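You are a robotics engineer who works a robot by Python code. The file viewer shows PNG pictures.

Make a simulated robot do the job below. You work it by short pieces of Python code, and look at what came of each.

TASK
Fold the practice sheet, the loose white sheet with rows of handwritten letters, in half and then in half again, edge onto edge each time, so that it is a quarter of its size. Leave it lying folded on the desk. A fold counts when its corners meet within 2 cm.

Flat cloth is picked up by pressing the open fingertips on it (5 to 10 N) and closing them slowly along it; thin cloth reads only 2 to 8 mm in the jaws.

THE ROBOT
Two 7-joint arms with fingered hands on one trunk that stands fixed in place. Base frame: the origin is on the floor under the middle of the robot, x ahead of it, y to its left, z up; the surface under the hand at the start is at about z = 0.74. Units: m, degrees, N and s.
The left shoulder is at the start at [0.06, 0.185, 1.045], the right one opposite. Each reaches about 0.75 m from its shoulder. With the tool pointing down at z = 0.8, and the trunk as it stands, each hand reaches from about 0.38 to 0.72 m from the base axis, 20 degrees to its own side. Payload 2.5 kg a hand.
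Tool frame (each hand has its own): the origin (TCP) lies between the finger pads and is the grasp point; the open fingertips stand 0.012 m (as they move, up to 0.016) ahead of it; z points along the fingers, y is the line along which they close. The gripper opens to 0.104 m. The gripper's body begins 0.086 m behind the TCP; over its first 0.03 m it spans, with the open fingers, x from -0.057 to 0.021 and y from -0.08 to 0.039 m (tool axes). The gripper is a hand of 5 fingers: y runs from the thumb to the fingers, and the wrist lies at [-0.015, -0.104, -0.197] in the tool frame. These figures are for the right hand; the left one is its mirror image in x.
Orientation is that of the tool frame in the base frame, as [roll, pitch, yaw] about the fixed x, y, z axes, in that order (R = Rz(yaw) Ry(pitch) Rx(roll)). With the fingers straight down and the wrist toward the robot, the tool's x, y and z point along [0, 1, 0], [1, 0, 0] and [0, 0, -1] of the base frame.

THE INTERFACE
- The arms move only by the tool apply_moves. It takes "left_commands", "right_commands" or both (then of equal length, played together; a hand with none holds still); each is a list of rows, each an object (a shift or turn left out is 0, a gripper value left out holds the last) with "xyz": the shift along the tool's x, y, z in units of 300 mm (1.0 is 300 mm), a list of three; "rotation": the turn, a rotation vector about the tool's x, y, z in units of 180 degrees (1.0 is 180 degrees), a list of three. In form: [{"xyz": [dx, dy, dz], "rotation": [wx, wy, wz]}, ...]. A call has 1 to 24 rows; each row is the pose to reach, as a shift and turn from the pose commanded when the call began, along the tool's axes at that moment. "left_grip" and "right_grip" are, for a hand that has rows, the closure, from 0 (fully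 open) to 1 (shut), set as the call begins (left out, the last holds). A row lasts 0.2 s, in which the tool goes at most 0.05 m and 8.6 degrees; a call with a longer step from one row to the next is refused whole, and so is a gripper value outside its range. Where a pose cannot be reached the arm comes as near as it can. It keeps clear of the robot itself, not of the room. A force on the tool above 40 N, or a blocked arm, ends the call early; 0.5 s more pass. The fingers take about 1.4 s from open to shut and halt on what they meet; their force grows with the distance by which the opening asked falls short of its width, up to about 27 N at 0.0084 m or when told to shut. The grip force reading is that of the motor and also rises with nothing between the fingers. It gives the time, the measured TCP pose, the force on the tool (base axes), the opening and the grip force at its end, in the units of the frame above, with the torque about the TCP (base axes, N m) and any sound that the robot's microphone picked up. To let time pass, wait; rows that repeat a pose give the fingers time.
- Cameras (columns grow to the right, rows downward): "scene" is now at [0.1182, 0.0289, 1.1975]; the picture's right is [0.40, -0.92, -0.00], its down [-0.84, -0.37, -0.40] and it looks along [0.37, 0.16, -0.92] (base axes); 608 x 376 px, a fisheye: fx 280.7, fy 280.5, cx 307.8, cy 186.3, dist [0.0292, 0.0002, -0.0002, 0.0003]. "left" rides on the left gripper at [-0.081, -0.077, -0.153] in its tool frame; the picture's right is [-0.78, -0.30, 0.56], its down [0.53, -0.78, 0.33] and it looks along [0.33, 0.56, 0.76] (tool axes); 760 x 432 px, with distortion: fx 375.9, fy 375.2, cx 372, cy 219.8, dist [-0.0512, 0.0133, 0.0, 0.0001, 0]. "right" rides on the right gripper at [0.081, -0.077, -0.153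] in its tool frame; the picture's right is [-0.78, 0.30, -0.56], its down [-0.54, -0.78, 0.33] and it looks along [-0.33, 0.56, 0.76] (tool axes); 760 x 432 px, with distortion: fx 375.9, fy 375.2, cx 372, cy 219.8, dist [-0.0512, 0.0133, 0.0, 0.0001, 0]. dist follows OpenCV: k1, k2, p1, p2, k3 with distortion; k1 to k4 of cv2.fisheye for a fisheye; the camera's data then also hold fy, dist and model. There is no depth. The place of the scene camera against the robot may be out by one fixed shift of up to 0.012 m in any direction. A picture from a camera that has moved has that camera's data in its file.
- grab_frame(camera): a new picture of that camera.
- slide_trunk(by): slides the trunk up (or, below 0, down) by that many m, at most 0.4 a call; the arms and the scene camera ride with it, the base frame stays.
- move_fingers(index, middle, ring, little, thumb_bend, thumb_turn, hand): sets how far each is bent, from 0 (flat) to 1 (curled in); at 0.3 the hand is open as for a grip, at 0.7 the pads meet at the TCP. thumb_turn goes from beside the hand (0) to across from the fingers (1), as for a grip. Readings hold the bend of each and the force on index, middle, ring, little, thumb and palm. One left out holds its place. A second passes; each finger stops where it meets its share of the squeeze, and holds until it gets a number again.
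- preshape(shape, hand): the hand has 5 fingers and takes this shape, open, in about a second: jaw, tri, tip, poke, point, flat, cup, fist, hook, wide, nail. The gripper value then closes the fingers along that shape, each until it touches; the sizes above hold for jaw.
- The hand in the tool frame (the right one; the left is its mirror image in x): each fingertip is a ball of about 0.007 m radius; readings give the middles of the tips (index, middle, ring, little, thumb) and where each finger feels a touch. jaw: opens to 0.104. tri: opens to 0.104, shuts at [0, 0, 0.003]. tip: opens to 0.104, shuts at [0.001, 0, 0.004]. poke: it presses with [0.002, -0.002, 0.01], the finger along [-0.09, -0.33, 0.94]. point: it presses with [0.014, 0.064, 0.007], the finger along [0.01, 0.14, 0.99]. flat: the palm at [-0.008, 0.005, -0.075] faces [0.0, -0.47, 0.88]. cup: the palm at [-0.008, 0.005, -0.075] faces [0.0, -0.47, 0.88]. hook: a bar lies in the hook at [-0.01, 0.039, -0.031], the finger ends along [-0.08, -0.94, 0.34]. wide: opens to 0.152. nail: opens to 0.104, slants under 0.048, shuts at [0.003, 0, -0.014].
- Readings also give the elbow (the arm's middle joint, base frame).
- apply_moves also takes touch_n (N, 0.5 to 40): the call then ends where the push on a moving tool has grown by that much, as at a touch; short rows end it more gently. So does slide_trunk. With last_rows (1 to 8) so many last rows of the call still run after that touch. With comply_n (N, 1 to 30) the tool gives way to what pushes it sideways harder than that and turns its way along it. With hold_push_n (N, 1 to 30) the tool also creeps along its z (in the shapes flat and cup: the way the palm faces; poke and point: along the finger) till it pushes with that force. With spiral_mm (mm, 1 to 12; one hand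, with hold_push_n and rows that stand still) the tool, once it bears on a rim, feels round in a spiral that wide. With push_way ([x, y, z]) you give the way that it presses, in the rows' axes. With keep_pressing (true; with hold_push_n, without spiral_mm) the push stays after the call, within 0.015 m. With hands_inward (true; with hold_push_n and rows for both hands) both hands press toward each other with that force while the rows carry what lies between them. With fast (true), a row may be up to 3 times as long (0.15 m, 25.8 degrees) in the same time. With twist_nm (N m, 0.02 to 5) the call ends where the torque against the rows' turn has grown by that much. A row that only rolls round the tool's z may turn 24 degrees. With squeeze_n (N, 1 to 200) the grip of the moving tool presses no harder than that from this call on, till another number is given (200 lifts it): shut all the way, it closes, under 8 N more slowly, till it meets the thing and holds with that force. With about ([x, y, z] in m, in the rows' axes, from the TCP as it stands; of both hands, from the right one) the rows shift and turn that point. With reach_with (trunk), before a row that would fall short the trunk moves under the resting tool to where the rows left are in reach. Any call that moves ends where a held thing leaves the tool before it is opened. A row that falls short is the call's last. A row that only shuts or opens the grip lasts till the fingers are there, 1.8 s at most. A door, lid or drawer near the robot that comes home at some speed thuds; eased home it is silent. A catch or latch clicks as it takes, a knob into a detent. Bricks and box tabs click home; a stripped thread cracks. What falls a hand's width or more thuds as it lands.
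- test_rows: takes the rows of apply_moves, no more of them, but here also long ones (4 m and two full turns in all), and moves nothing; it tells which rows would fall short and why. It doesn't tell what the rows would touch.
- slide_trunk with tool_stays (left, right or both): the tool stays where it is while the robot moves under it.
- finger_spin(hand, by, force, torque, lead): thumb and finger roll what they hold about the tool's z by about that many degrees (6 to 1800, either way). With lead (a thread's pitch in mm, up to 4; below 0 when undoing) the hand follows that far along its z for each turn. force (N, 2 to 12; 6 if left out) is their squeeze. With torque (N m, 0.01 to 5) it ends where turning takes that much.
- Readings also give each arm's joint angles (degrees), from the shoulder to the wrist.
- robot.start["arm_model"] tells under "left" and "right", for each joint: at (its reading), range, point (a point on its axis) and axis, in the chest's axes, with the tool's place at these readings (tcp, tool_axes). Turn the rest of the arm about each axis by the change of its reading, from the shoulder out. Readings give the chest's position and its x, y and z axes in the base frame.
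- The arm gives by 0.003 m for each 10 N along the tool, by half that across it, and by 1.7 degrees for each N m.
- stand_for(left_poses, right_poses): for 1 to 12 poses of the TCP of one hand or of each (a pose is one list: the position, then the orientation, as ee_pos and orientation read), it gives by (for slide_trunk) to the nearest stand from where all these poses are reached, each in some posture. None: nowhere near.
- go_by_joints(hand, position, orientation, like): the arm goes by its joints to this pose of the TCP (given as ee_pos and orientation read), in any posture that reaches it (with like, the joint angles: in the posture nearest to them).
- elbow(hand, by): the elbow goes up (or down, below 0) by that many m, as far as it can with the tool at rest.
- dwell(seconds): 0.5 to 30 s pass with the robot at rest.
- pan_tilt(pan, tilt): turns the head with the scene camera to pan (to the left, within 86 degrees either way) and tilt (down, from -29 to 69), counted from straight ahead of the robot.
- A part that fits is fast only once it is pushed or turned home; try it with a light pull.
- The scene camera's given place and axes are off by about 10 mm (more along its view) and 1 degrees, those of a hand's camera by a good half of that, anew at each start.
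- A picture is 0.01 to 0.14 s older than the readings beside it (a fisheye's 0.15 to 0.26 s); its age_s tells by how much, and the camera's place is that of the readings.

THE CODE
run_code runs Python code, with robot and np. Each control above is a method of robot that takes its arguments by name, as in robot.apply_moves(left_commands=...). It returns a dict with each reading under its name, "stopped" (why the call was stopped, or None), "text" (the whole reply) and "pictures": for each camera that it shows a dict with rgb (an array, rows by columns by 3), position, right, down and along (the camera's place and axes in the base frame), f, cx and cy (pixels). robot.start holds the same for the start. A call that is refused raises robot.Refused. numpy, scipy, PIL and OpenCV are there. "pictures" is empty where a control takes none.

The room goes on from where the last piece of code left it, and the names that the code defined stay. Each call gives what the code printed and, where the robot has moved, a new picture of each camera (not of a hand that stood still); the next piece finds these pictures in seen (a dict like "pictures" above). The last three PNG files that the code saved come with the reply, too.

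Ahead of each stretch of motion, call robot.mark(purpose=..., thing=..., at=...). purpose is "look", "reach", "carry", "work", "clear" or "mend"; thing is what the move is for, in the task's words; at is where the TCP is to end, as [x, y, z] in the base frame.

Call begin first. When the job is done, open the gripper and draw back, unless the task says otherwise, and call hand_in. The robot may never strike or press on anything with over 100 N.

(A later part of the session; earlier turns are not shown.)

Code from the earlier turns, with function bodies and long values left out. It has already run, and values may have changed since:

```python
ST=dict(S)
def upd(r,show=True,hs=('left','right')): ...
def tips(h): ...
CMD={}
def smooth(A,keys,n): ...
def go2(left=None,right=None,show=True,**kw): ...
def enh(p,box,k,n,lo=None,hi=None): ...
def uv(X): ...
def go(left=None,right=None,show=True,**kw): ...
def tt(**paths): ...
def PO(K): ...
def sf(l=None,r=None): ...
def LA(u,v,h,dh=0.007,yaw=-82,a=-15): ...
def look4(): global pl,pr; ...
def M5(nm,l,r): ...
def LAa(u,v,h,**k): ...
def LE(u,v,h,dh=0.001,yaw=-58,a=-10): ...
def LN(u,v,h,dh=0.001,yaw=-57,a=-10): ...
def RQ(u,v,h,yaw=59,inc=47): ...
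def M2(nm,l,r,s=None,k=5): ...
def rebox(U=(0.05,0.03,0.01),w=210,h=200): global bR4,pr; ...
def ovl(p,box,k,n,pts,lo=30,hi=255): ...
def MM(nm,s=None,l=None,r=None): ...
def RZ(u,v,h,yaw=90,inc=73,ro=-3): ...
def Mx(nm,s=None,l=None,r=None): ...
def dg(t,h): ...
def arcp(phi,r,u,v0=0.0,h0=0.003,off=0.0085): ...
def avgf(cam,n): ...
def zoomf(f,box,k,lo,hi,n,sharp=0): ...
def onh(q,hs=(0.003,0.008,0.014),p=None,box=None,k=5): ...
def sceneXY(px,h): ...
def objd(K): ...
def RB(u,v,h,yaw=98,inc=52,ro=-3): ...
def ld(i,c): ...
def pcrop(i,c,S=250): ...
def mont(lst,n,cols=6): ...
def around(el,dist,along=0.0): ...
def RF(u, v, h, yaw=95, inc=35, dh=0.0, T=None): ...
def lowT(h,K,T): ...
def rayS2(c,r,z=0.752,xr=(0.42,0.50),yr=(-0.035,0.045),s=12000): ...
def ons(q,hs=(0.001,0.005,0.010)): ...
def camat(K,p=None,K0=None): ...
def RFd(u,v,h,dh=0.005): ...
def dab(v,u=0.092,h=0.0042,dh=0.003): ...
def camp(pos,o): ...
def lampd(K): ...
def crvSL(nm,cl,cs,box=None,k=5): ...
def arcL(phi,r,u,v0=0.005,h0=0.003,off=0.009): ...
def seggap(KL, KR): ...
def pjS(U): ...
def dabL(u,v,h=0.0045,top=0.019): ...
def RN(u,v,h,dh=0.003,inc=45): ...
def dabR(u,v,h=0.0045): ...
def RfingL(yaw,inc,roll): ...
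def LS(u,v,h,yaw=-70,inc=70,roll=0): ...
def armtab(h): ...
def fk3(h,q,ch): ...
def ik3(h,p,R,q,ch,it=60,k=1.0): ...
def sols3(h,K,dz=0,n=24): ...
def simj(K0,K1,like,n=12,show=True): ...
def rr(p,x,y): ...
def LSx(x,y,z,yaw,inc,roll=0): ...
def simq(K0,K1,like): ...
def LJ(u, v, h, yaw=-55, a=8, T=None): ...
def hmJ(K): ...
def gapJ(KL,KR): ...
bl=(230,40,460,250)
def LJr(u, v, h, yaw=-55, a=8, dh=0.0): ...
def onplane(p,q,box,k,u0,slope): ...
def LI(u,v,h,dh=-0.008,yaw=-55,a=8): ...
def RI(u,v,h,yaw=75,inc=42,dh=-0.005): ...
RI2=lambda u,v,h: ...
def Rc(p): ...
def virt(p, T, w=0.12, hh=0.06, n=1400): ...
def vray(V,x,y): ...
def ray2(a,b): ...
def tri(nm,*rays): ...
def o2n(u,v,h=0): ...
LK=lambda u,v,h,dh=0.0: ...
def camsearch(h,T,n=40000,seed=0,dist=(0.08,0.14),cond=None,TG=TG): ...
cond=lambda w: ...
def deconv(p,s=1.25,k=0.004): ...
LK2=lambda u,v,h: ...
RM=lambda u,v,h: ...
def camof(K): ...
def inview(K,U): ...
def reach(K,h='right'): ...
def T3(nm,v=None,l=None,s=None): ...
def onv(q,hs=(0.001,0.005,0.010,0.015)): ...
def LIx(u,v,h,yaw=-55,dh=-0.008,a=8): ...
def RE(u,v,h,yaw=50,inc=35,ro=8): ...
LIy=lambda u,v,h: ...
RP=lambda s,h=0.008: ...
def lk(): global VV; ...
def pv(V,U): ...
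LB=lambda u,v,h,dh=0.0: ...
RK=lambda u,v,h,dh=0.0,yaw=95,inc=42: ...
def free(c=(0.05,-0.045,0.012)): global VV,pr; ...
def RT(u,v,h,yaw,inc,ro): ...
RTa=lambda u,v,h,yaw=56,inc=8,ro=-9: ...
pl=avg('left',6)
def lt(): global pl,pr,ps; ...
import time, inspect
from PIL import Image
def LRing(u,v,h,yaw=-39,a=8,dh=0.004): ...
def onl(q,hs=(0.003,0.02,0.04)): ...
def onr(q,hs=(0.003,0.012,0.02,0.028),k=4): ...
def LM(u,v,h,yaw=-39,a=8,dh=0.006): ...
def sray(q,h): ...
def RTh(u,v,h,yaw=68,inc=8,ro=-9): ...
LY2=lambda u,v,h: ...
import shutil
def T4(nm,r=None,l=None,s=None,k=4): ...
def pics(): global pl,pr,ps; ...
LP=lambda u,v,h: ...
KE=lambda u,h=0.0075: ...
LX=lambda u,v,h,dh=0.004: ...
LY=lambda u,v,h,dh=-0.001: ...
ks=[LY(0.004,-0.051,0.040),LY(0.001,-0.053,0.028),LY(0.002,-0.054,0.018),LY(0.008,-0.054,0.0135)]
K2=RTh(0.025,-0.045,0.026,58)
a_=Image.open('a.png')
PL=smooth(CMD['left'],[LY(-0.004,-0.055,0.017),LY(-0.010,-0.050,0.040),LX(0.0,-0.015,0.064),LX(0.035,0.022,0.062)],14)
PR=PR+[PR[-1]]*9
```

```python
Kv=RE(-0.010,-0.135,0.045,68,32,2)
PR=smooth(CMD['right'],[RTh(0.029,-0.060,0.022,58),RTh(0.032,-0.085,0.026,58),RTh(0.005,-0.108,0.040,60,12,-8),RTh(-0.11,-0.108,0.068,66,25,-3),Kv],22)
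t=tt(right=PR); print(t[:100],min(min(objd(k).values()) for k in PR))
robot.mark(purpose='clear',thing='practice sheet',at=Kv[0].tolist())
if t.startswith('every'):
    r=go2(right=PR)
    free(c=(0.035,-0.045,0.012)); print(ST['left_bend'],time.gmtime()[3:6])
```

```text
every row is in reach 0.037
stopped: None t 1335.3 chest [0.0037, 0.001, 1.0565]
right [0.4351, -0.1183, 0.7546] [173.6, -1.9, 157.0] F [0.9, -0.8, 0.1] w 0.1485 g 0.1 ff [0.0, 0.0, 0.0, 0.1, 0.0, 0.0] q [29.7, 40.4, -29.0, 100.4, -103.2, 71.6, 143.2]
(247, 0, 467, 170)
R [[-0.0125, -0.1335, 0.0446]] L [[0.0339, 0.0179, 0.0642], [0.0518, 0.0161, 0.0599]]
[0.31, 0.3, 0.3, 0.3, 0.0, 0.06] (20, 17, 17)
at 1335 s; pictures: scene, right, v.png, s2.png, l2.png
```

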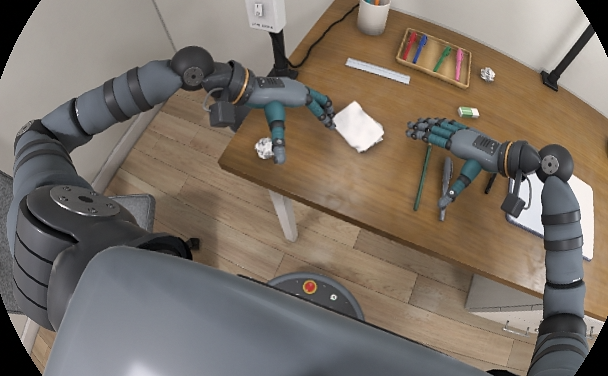

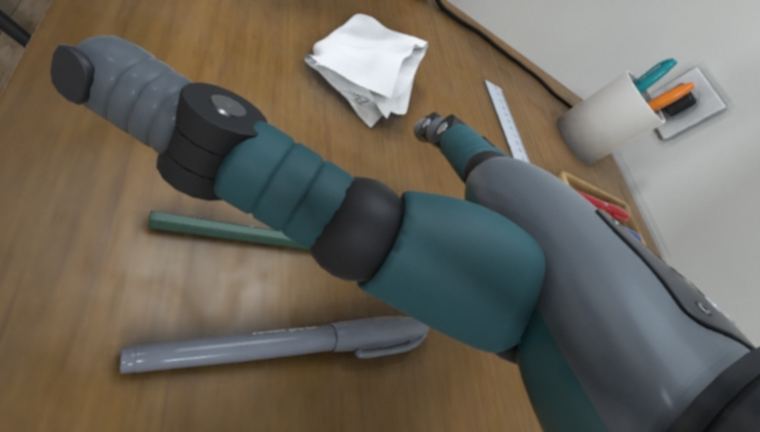

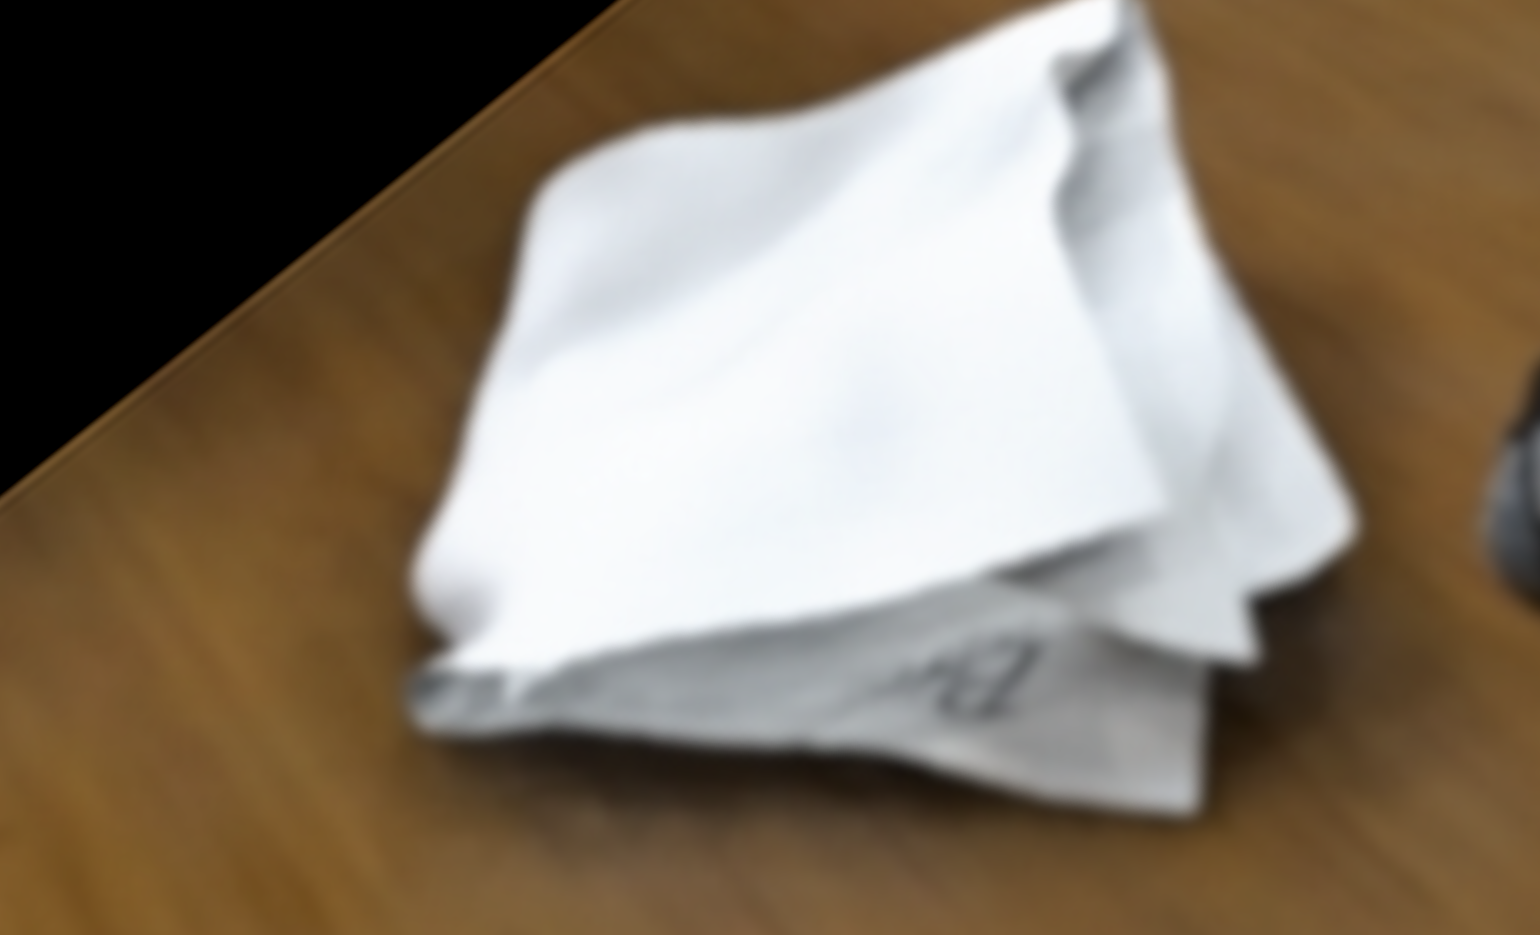

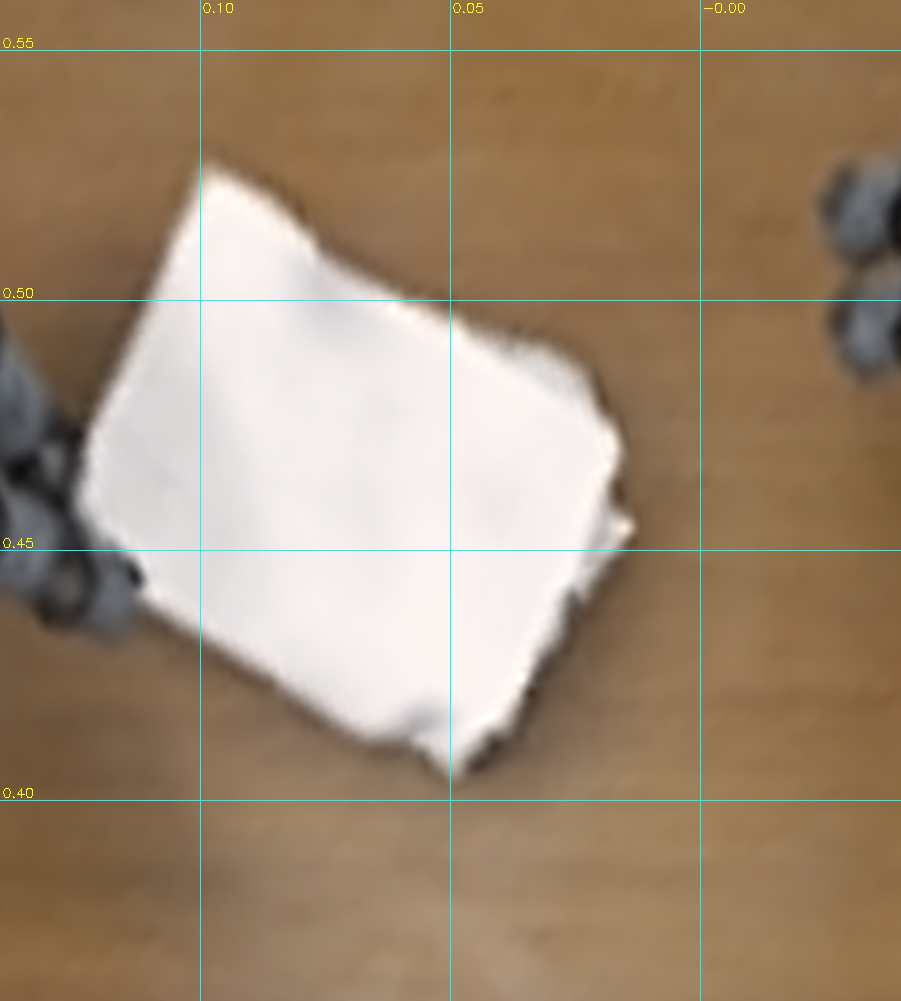

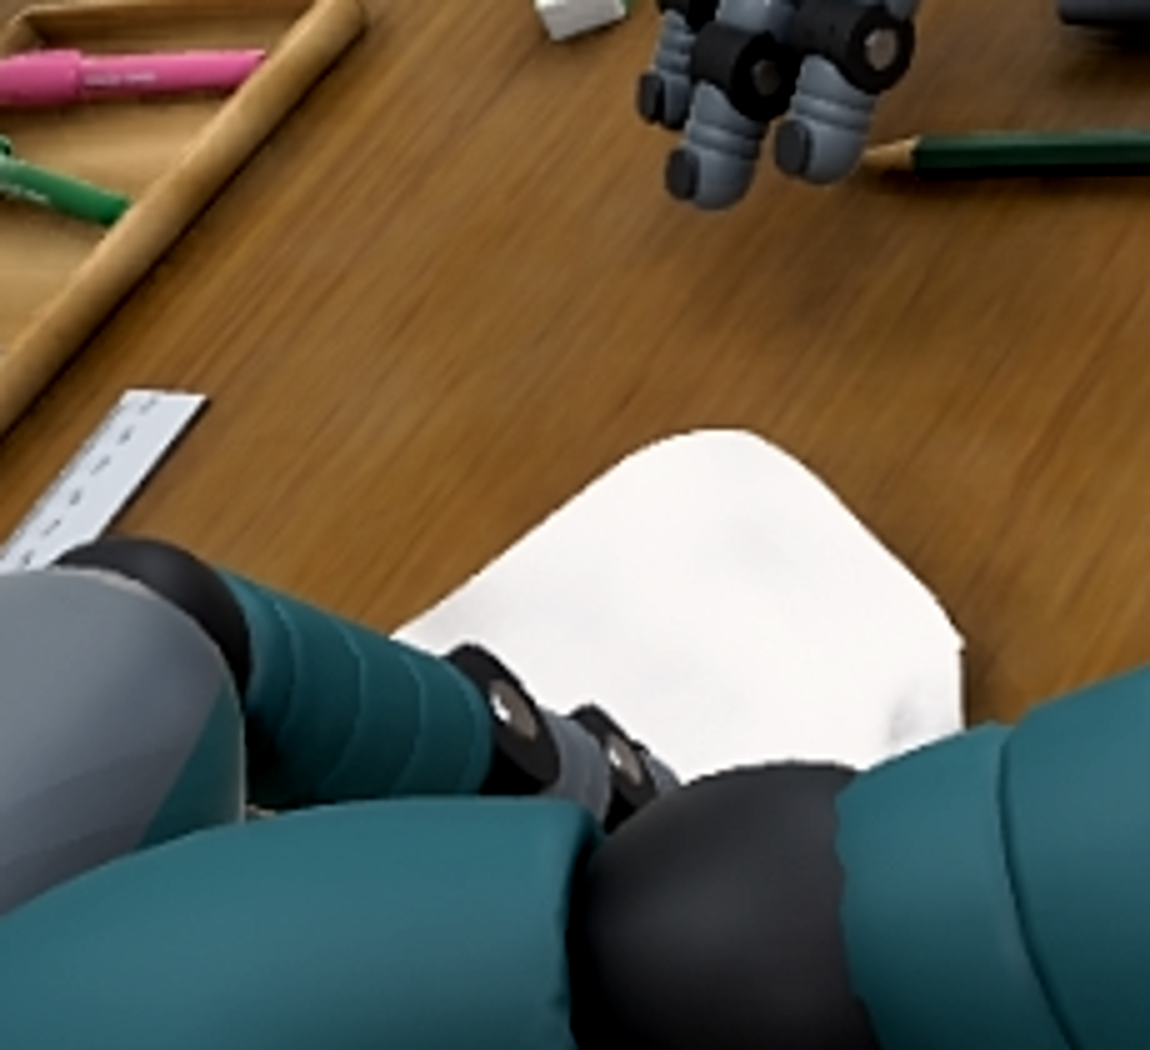

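```python
T3('LR v+s',v=(1168,510),s=(620,448)); T3('LR v+l',v=(1168,510),l=(752,433)); print(onv((1168,510),(0.02,0.025,0.03,0.035)))
T3('LL',v=(1200,812),s=(635,527)); print(onv((1200,812),(0.001,0.003)))
print('UR',onv((1258,665),(0.008,0.012,0.016,0.020))); T3('N1',v=(1358,525),s=(570,362)); print('N2',onv((1300,585),(0.008,0.012,0.016)))
print('spine',ons((455,780)),ons((370,742)),ons((140,598)),ons((78,500)),'CR',ons((207,165),(0.02,0.03)))
T3('nose',v=(545,190),s=(78,500))
```

```text
LR v+s [1.3, -82.6, 28.3] [4.0, 4.0]
LR v+l [4.6, -85.1, 29.8] [0.0, 0.0]
[[22, -83, 20], [13, -84, 25], [4, -85, 30], [-5, -86, 35]]
LL [0.9, -87.5, 1.6] [3.2, 3.2]
[[6, -89, 1], [3, -90, 3]]
UR [[19, -92, 8], [12, -92, 12], [6, -93, 16], [-1, -94, 20]]
N1 [25.7, -95.9, 15.7] [3.8, 3.8]
N2 [[33, -94, 8], [26, -94, 12], [19, -95, 16]]
spine [[-8, -22, 1], [-10, -21, 5], [-12, -18, 10]] [[10, -17, 1], [8, -15, 5], [6, -13, 10]] [[64, -8, 1], [62, -6, 5], [59, -4, 10]] [[86, -14, 1], [84, -12, 5], [81, -10, 10]] CR [[99, -71, 20], [92, -66, 30]]
nose [77.8, -8.9, 16.2] [1.2, 1.2]
at 1335 s; pictures: none, as the robot has not moved
```

```python
LS=lambda u,v,h: LJr(u,v,h,-36,8,0.0)
robot.mark(purpose='work',thing='practice sheet (crease the second fold)',at=LS(0.040,-0.024,0.004)[0].tolist())
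r=go(left=smooth(CMD['left'],[LS(0.042,-0.012,0.042),LS(0.040,-0.022,0.024)],5),show=False)
r=go(left=smooth(CMD['left'],[LS(0.040,-0.024,0.002)],8),touch_n=5)
print(np.round(uv(tips('left'))*1000,1).tolist())
free(c=(0.035,-0.062,0.012)); shutil.copy('v.png','a.png')
r=go2(left=smooth(CMD['left'],[LS(0.040,-0.022,0.022),LS(0.044,-0.004,0.050)],6),show=False)
free(c=(0.035,-0.062,0.012)); Image.open('a.png').resize((924,561)).save('l2.png'); print(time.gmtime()[3:6])
```

```text
stopped: stopped in row 8 (left hand): the force on the tool changed by as much as was asked; the commanded pose now lies on the row's line, as far along as the tool got t 1338.9 chest [0.0036, 0.0006, 1.0565]
left [0.3861, 0.1092, 0.7444] [171.3, 6.9, 54.0] F [0.5, -0.3, 2.8] w 0.1548 g 0.0 ff [0.1, 0.0, 0.1, 0.1, 0.0, 0.0] q [20.4, 58.3, -42.6, 125.8, 46.5, -47.9, 22.0]
[[24.7, -25.4, 10.8], [41.3, -23.7, 9.0], [56.7, -22.3, 9.9], [79.4, -14.1, 25.8], [-78.2, 83.7, 92.7]]
(262, 0, 482, 170)
R [[-0.0126, -0.1339, 0.0448]] L [[0.0247, -0.0254, 0.0108], [0.0413, -0.0237, 0.009]]
(263, 0, 483, 170)
R [[-0.0127, -0.1337, 0.0446]] L [[0.0258, -0.004, 0.0536], [0.0429, -0.0032, 0.0518]]
(20, 19, 7)
at 1341 s; pictures: scene, left, v.png, s2.png, l2.png
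```

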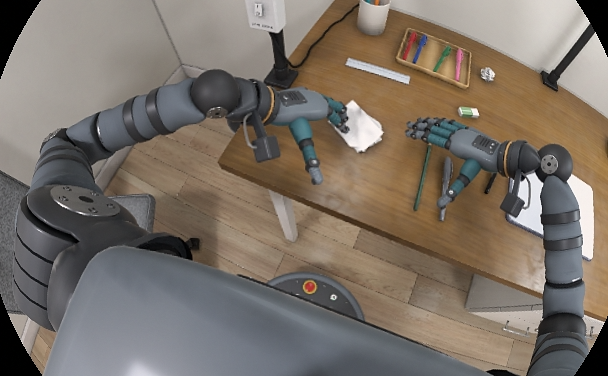

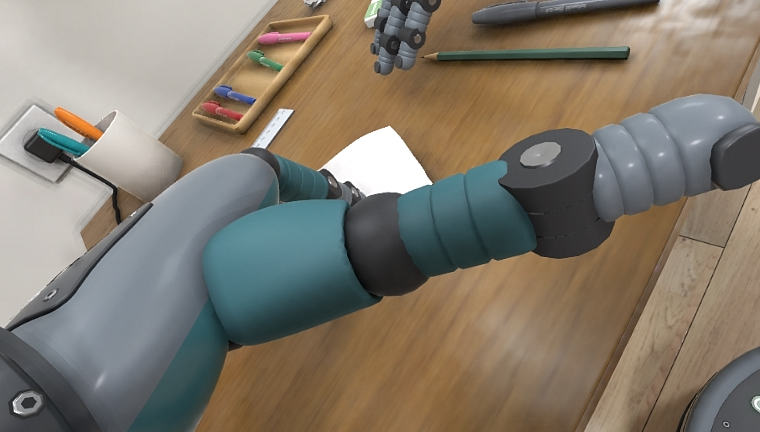

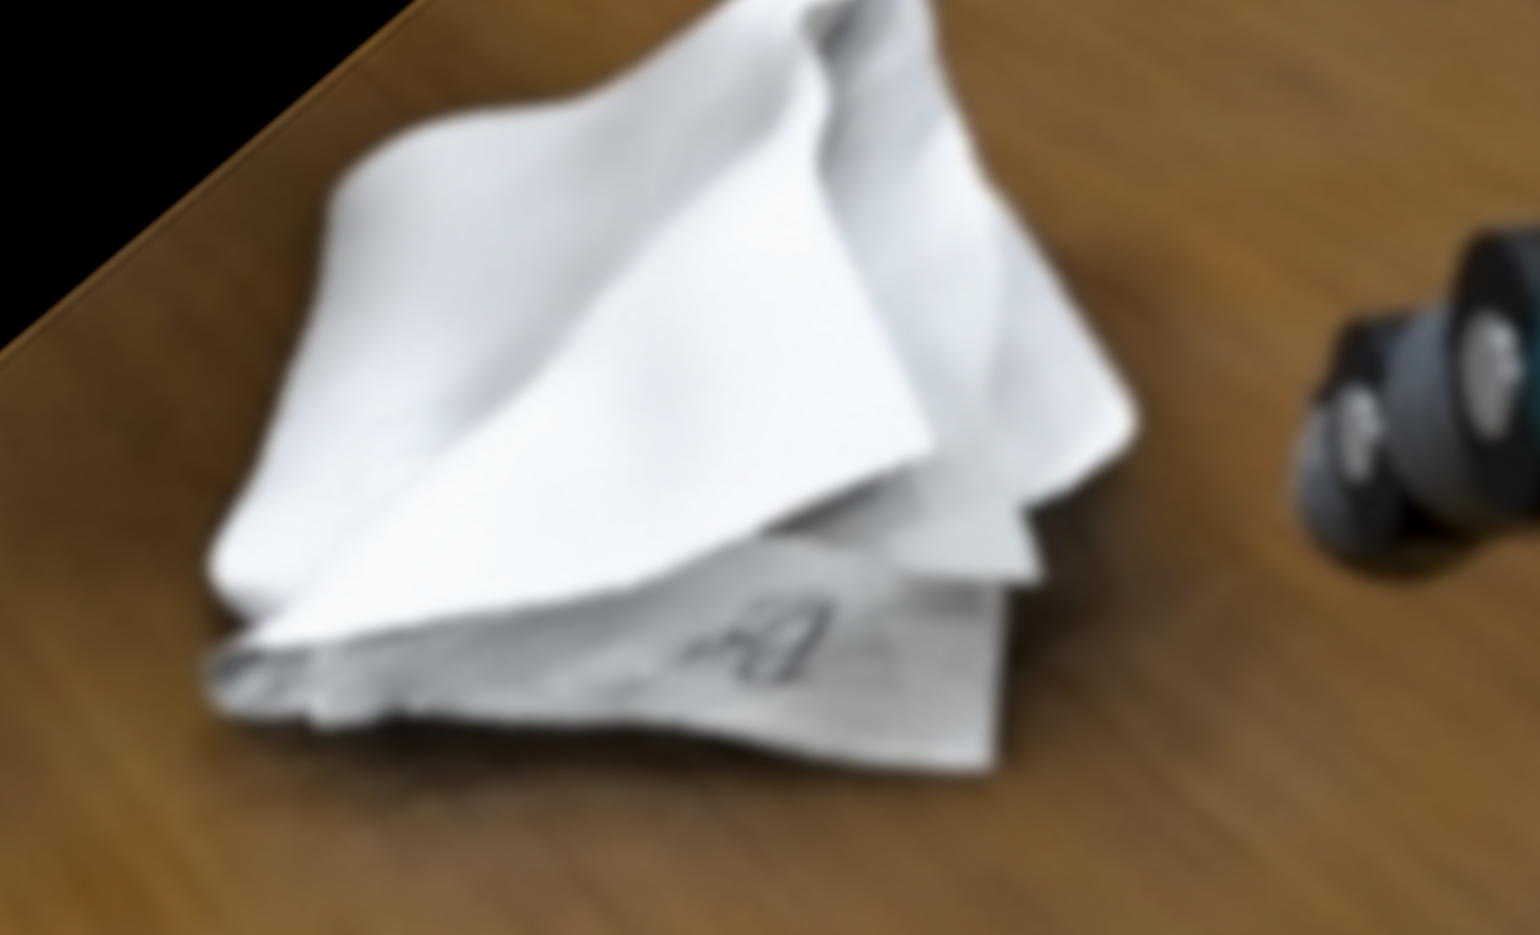

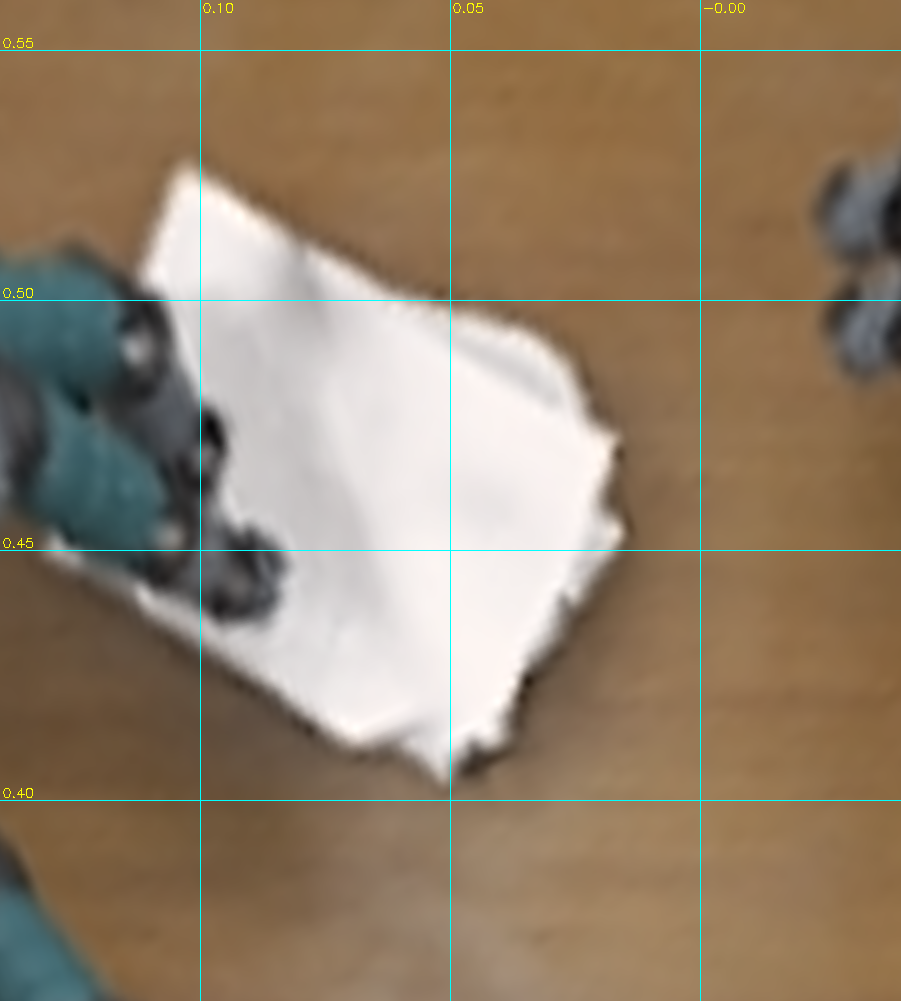

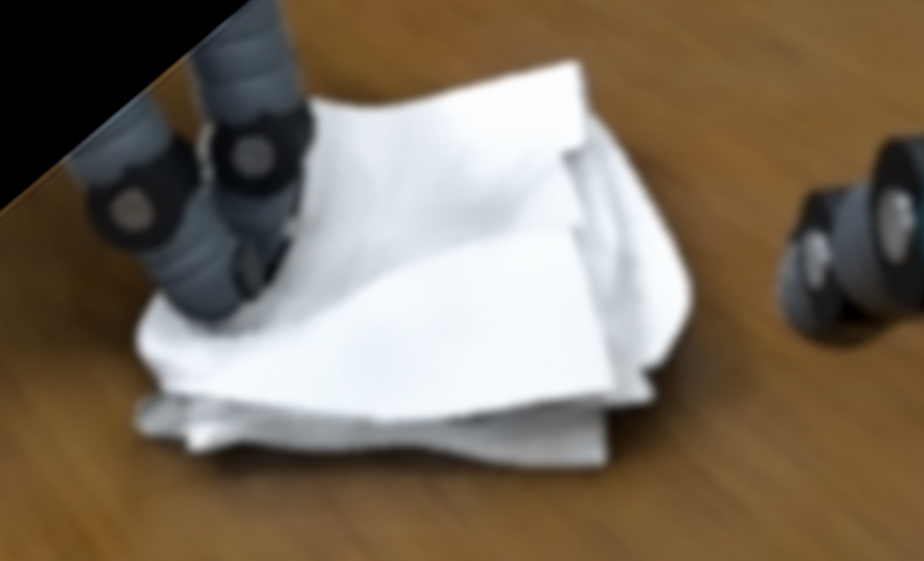

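```python
KL=LS(0.040,-0.002,0.0095)
PL=smooth(CMD['left'],[LS(0.041,0.004,0.030),KL],20)
K1=RTh(0.034,-0.100,0.032,58)
PR=smooth(CMD['right'],[RTh(-0.12,-0.112,0.072,66,26,-2),RTh(-0.025,-0.120,0.048,60,14,-7),K1],20)
t=tt(left=PL,right=PR); mo=min(min(objd(k).values()) for k in PR); print(t[:150],mo)
if t.startswith('every') and mo>0.008:
    robot.mark(purpose='reach',thing='gap under the top layer of the practice sheet',at=K1[0].tolist())
    r=go2(left=PL,right=PR,show=False)
    K2=RTh(0.040,-0.063,0.032,58)
    r=go(right=smooth(CMD['right'],[RTh(0.032,-0.080,0.032,58),RTh(0.035,-0.068,0.032,58),K2],8),touch_n=2)
    print(np.round(uv(tips('right')[4])*1000,1))
    pics(); enh(pl,bl,5,'l2.png',40,255); print(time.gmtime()[3:6])
```

```text
every row is in reach 0.038
stopped: None t 1348.1 chest [0.0035, 0.0007, 1.0566]
right [0.6, 0.0511, 0.7343] [150.0, 9.3, 149.0] F [-0.7, 0.2, 0.7] w 0.1485 g 0.1 ff [0.0, 0.1, 0.0, 0.1, 0.1, 0.0] q [43.0, 4.9, -32.1, 53.6, -103.3, 39.6, 110.9]
[[ 40.6 -63.2  31.6]]
(20, 20, 26)
at 1348 s; pictures: scene, right, left, raw.png, s2.png, l2.png
```

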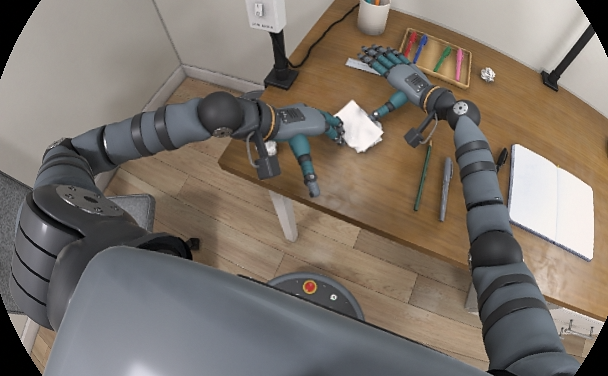

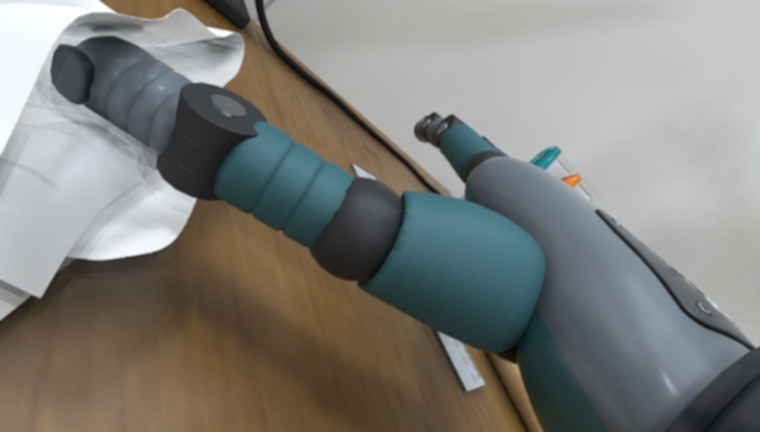

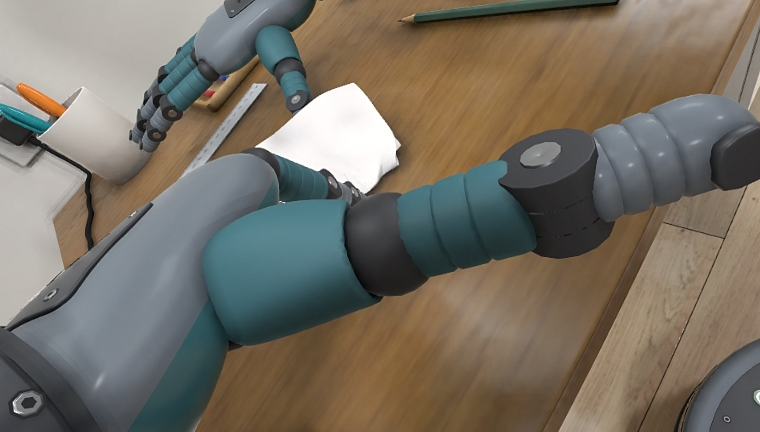

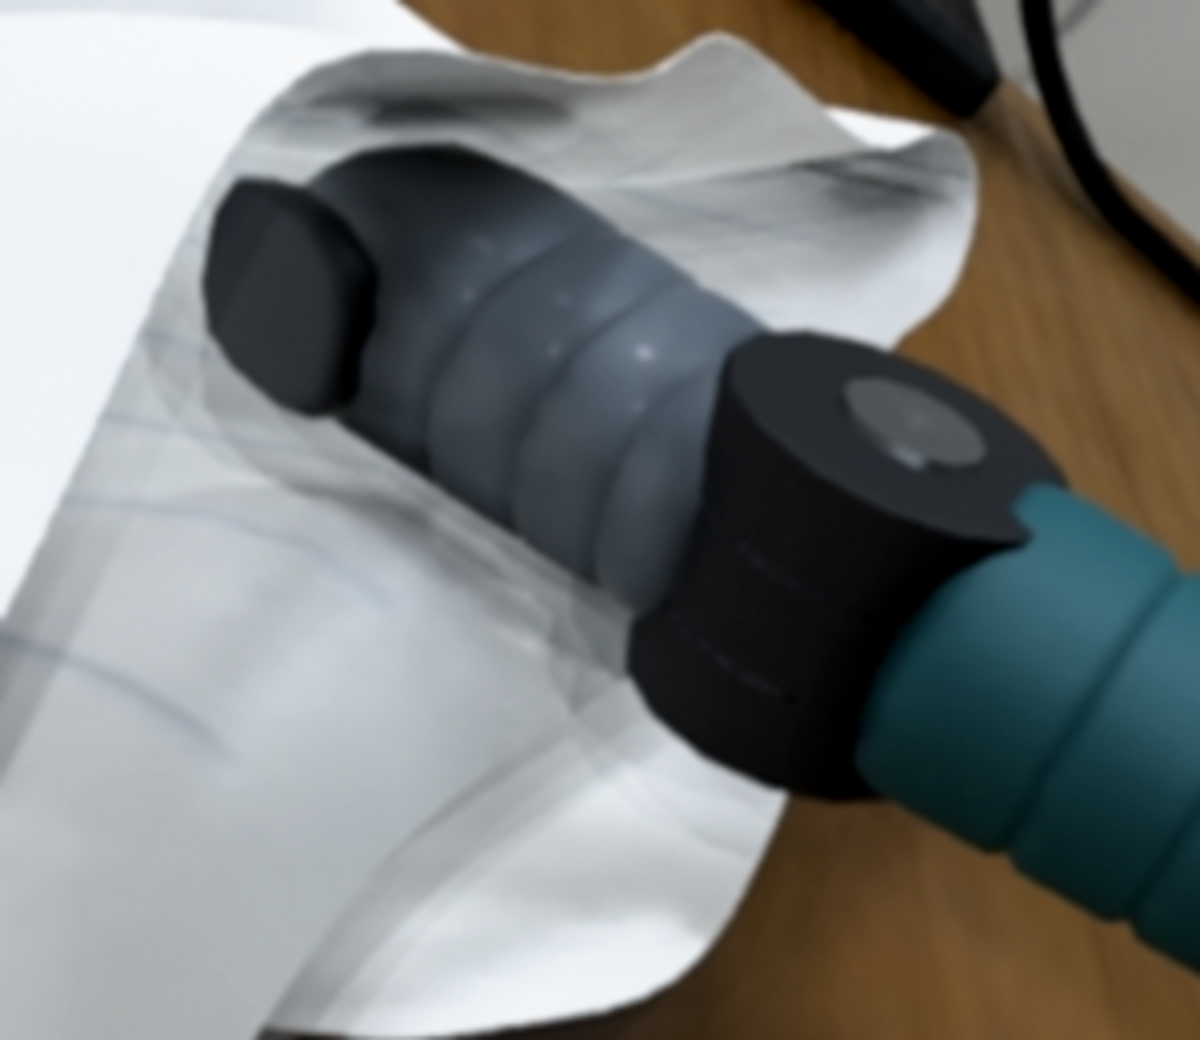

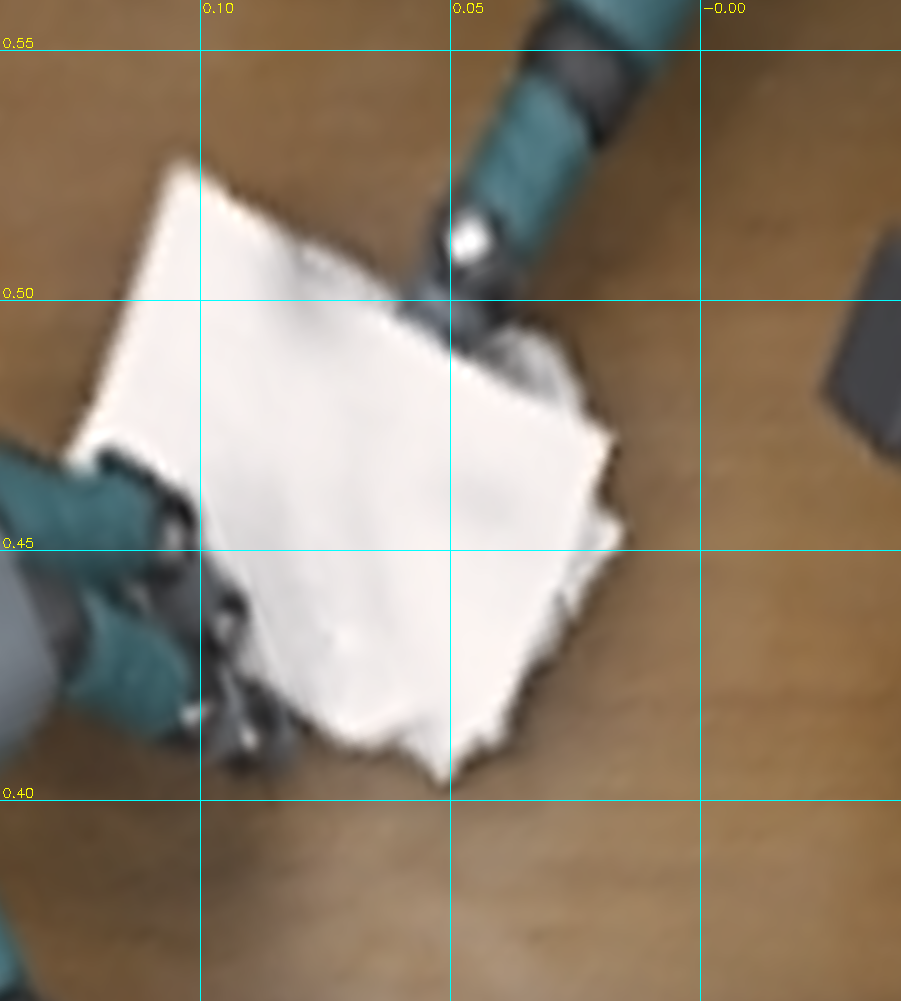

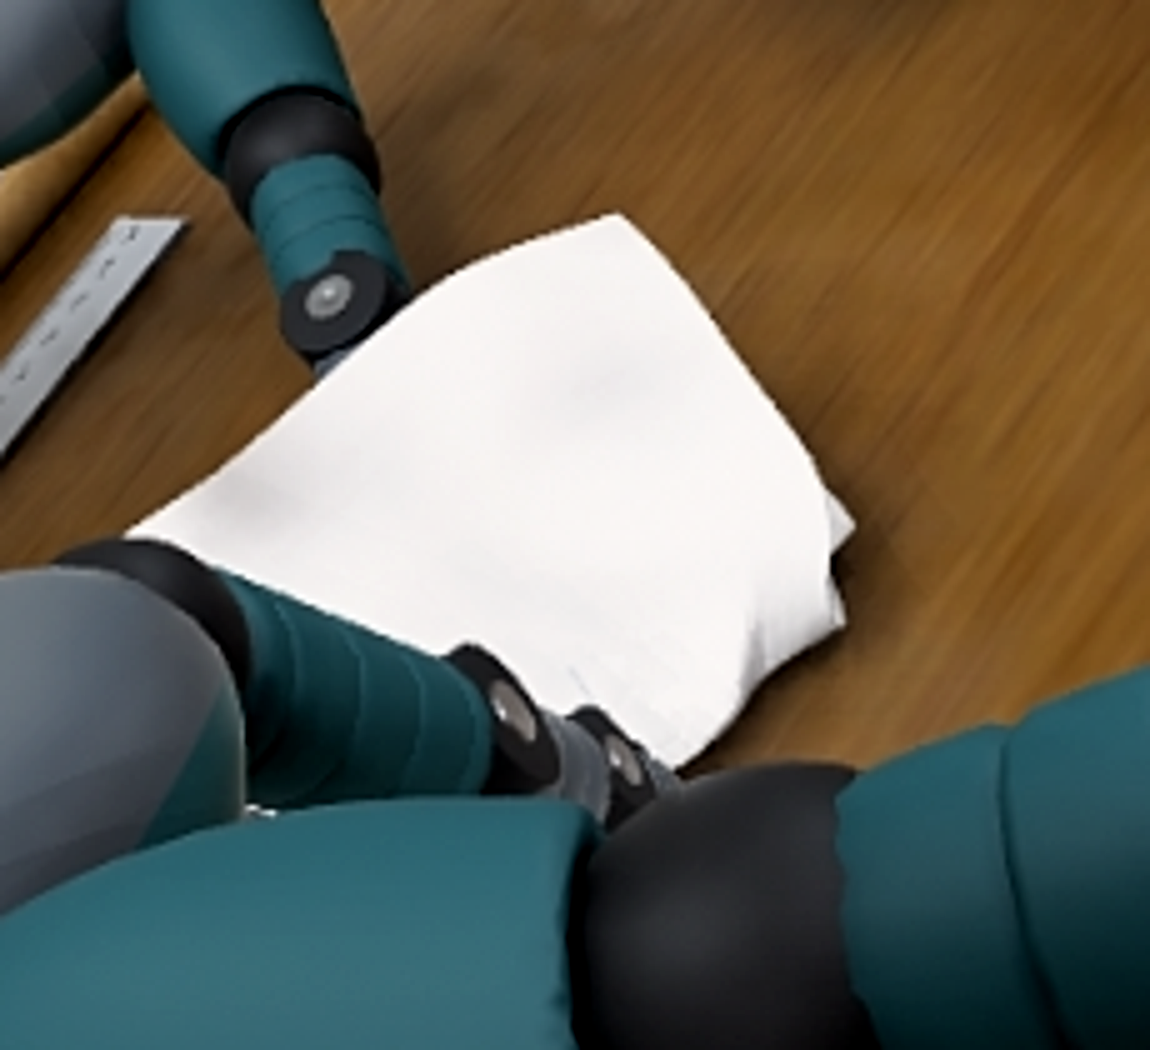

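```python
LX=lambda u,v,h,dh=0.004: LIx(u,v,h,-38,dh)
LY=lambda u,v,h,dh=0.003: LX(u-0.0005,v+0.002,h-0.001,dh)
robot.mark(purpose='reach',thing='top corner of the practice sheet',at=LY(0.016,-0.066,0.062)[0].tolist())
r=go2(left=smooth(CMD['left'],[LX(0.022,0.004,0.035),LX(0.018,-0.006,0.066)],6),show=False)
upd(robot.move_fingers(middle=1.0,ring=1.0,little=0.6,hand='left'),False,hs=['left'])
K2=RTh(0.042,-0.060,0.033,58)
r=go2(left=smooth(CMD['left'],[LY(0.017,-0.040,0.072),LY(0.016,-0.066,0.062)],10),right=smooth(CMD['right'],[K2],10),show=False)
ks=[LY(0.016,-0.070,0.046),LY(0.016,-0.072,0.032),LY(0.018,-0.072,0.023),LY(0.025,-0.071,0.020)]
robot.mark(purpose='work',thing='top corner of the practice sheet (bend it down)',at=ks[-1][0].tolist())
r=go(left=smooth(CMD['left'],ks,12),touch_n=3)
print(np.round(uv(tips('left'))*1000,1).tolist(),np.round(uv(tips('right')[4])*1000,1))
pics(); print(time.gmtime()[3:6])
```

```text
stopped: None t 1356.3 chest [0.0039, 0.0004, 1.0566]
left [0.4229, 0.0802, 0.7548] [171.9, 12.2, 52.2] F [-0.4, -0.7, -0.2] w 0.1544 g 0.0 ff [0.0, 0.0, 0.0, 0.0, 0.0, 0.1] q [31.1, 49.5, -45.7, 115.0, 57.2, -51.4, 15.5]
[[25.6, -71.3, 21.1], [47.2, 2.6, 66.8], [62.5, 7.7, 69.5], [80.3, -29.7, 19.1], [-64.7, 38.9, 111.9]] [[ 43.1 -60.1  31.6]]
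(20, 21, 12)
at 1356 s; pictures: scene, left, raw.png, s2.png
```

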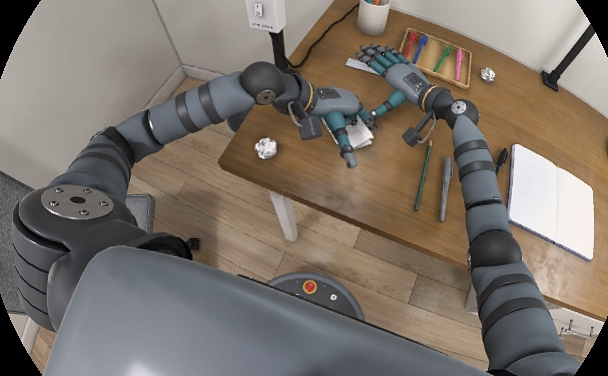

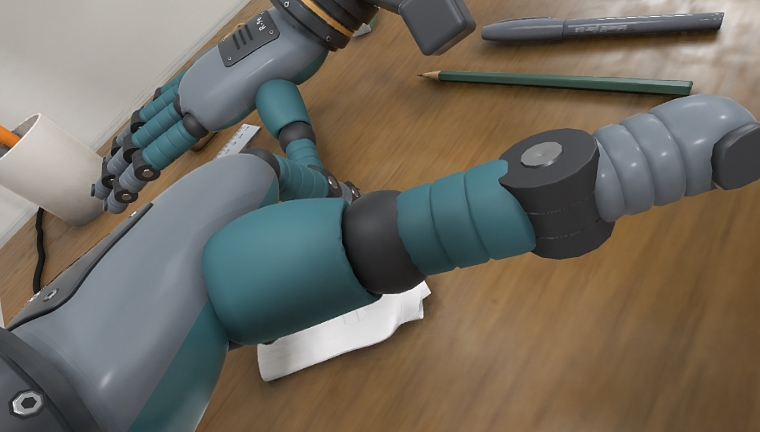

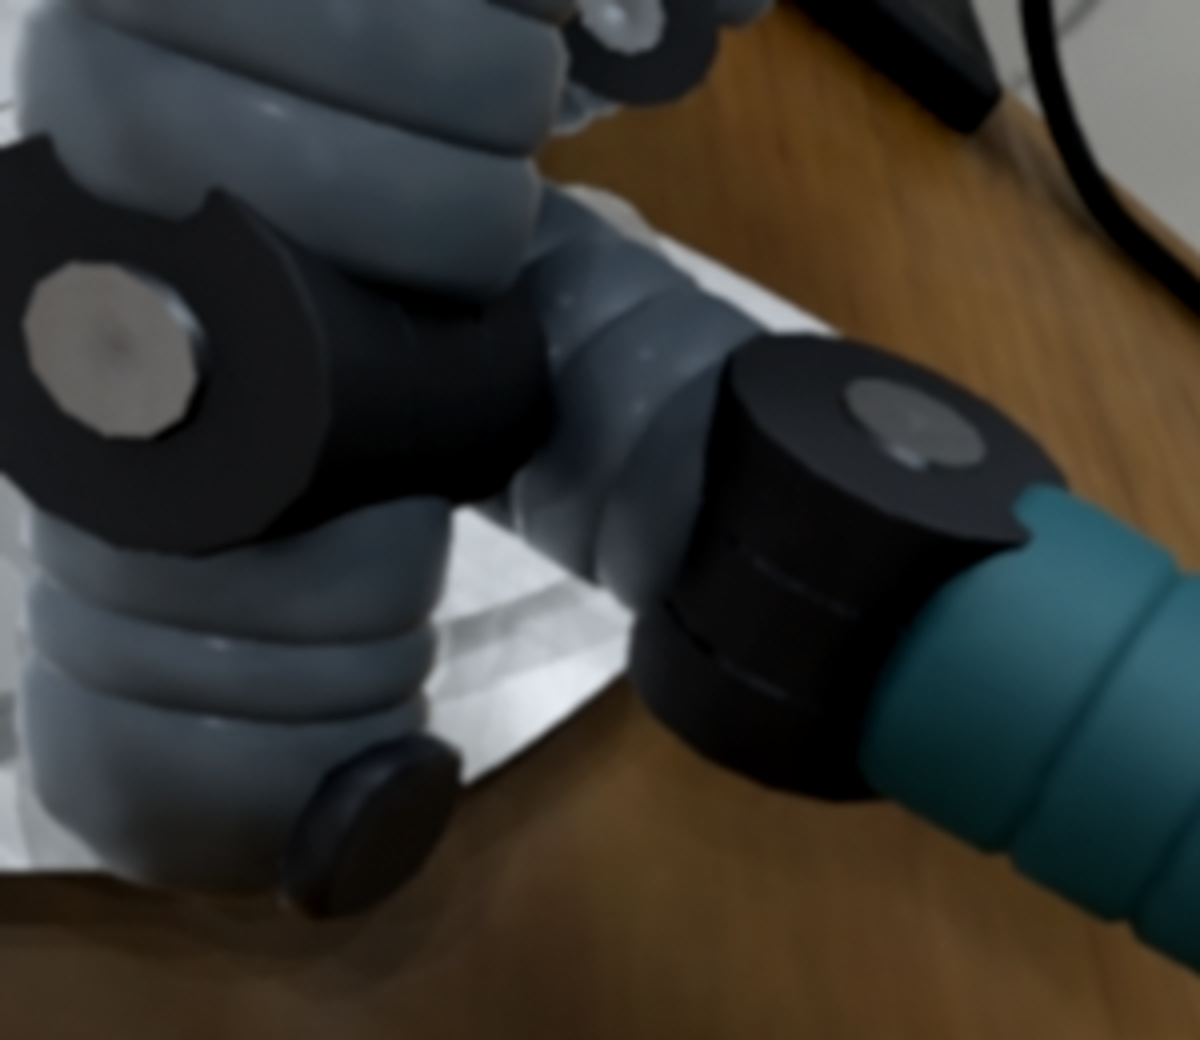

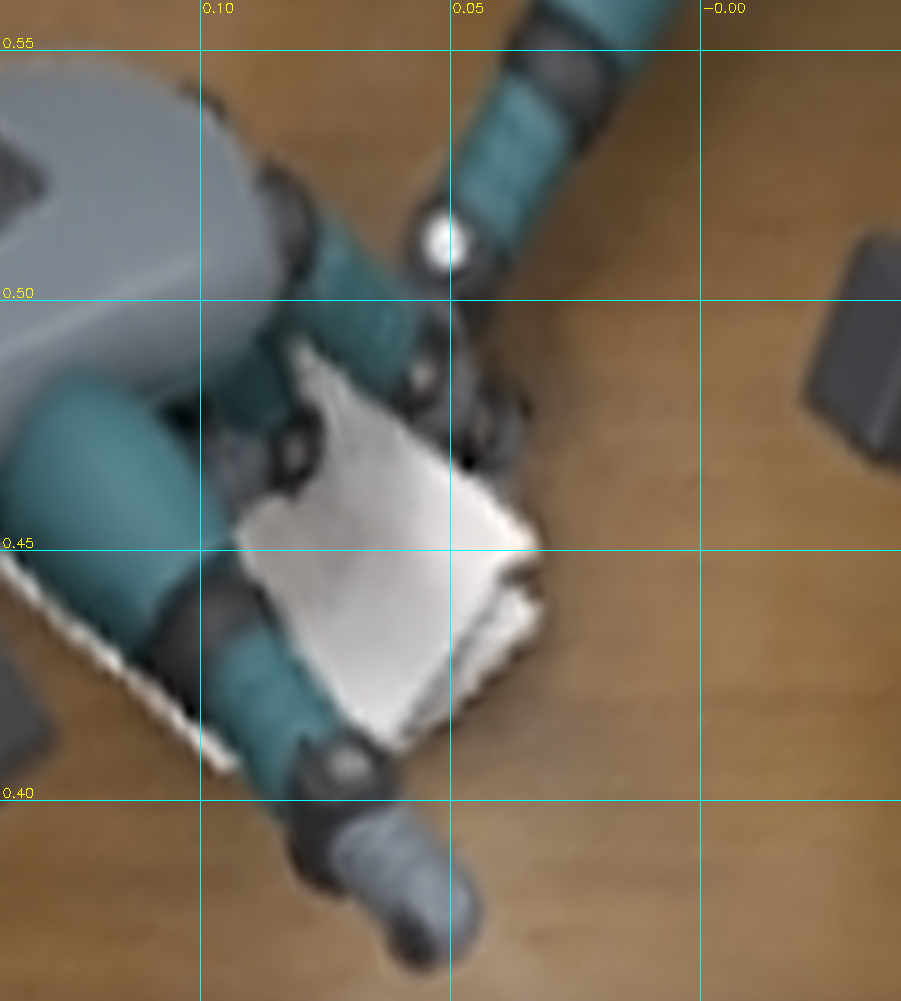

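```python
robot.mark(purpose='mend',thing='practice sheet',at=LY(0.010,-0.020,0.066)[0].tolist())
PL=smooth(CMD['left'],[LY(0.020,-0.076,0.034),LY(0.014,-0.070,0.058),LY(0.016,-0.012,0.070)],10)
PR=smooth(CMD['right'],[RTh(0.044,-0.070,0.033,58),RTh(0.030,-0.074,0.030,58)],10)
r=go2(left=PL,right=PR,show=False)
print(np.round(uv(tips('right')[4])*1000,1))
pics(); enh(pl,bl,5,'l2.png',40,255); print(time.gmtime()[3:6])
```

```text
[[ 31.6 -73.   27.4]]
(20, 21, 55)
at 1359 s; pictures: scene, right, left, raw.png, s2.png, l2.png
```

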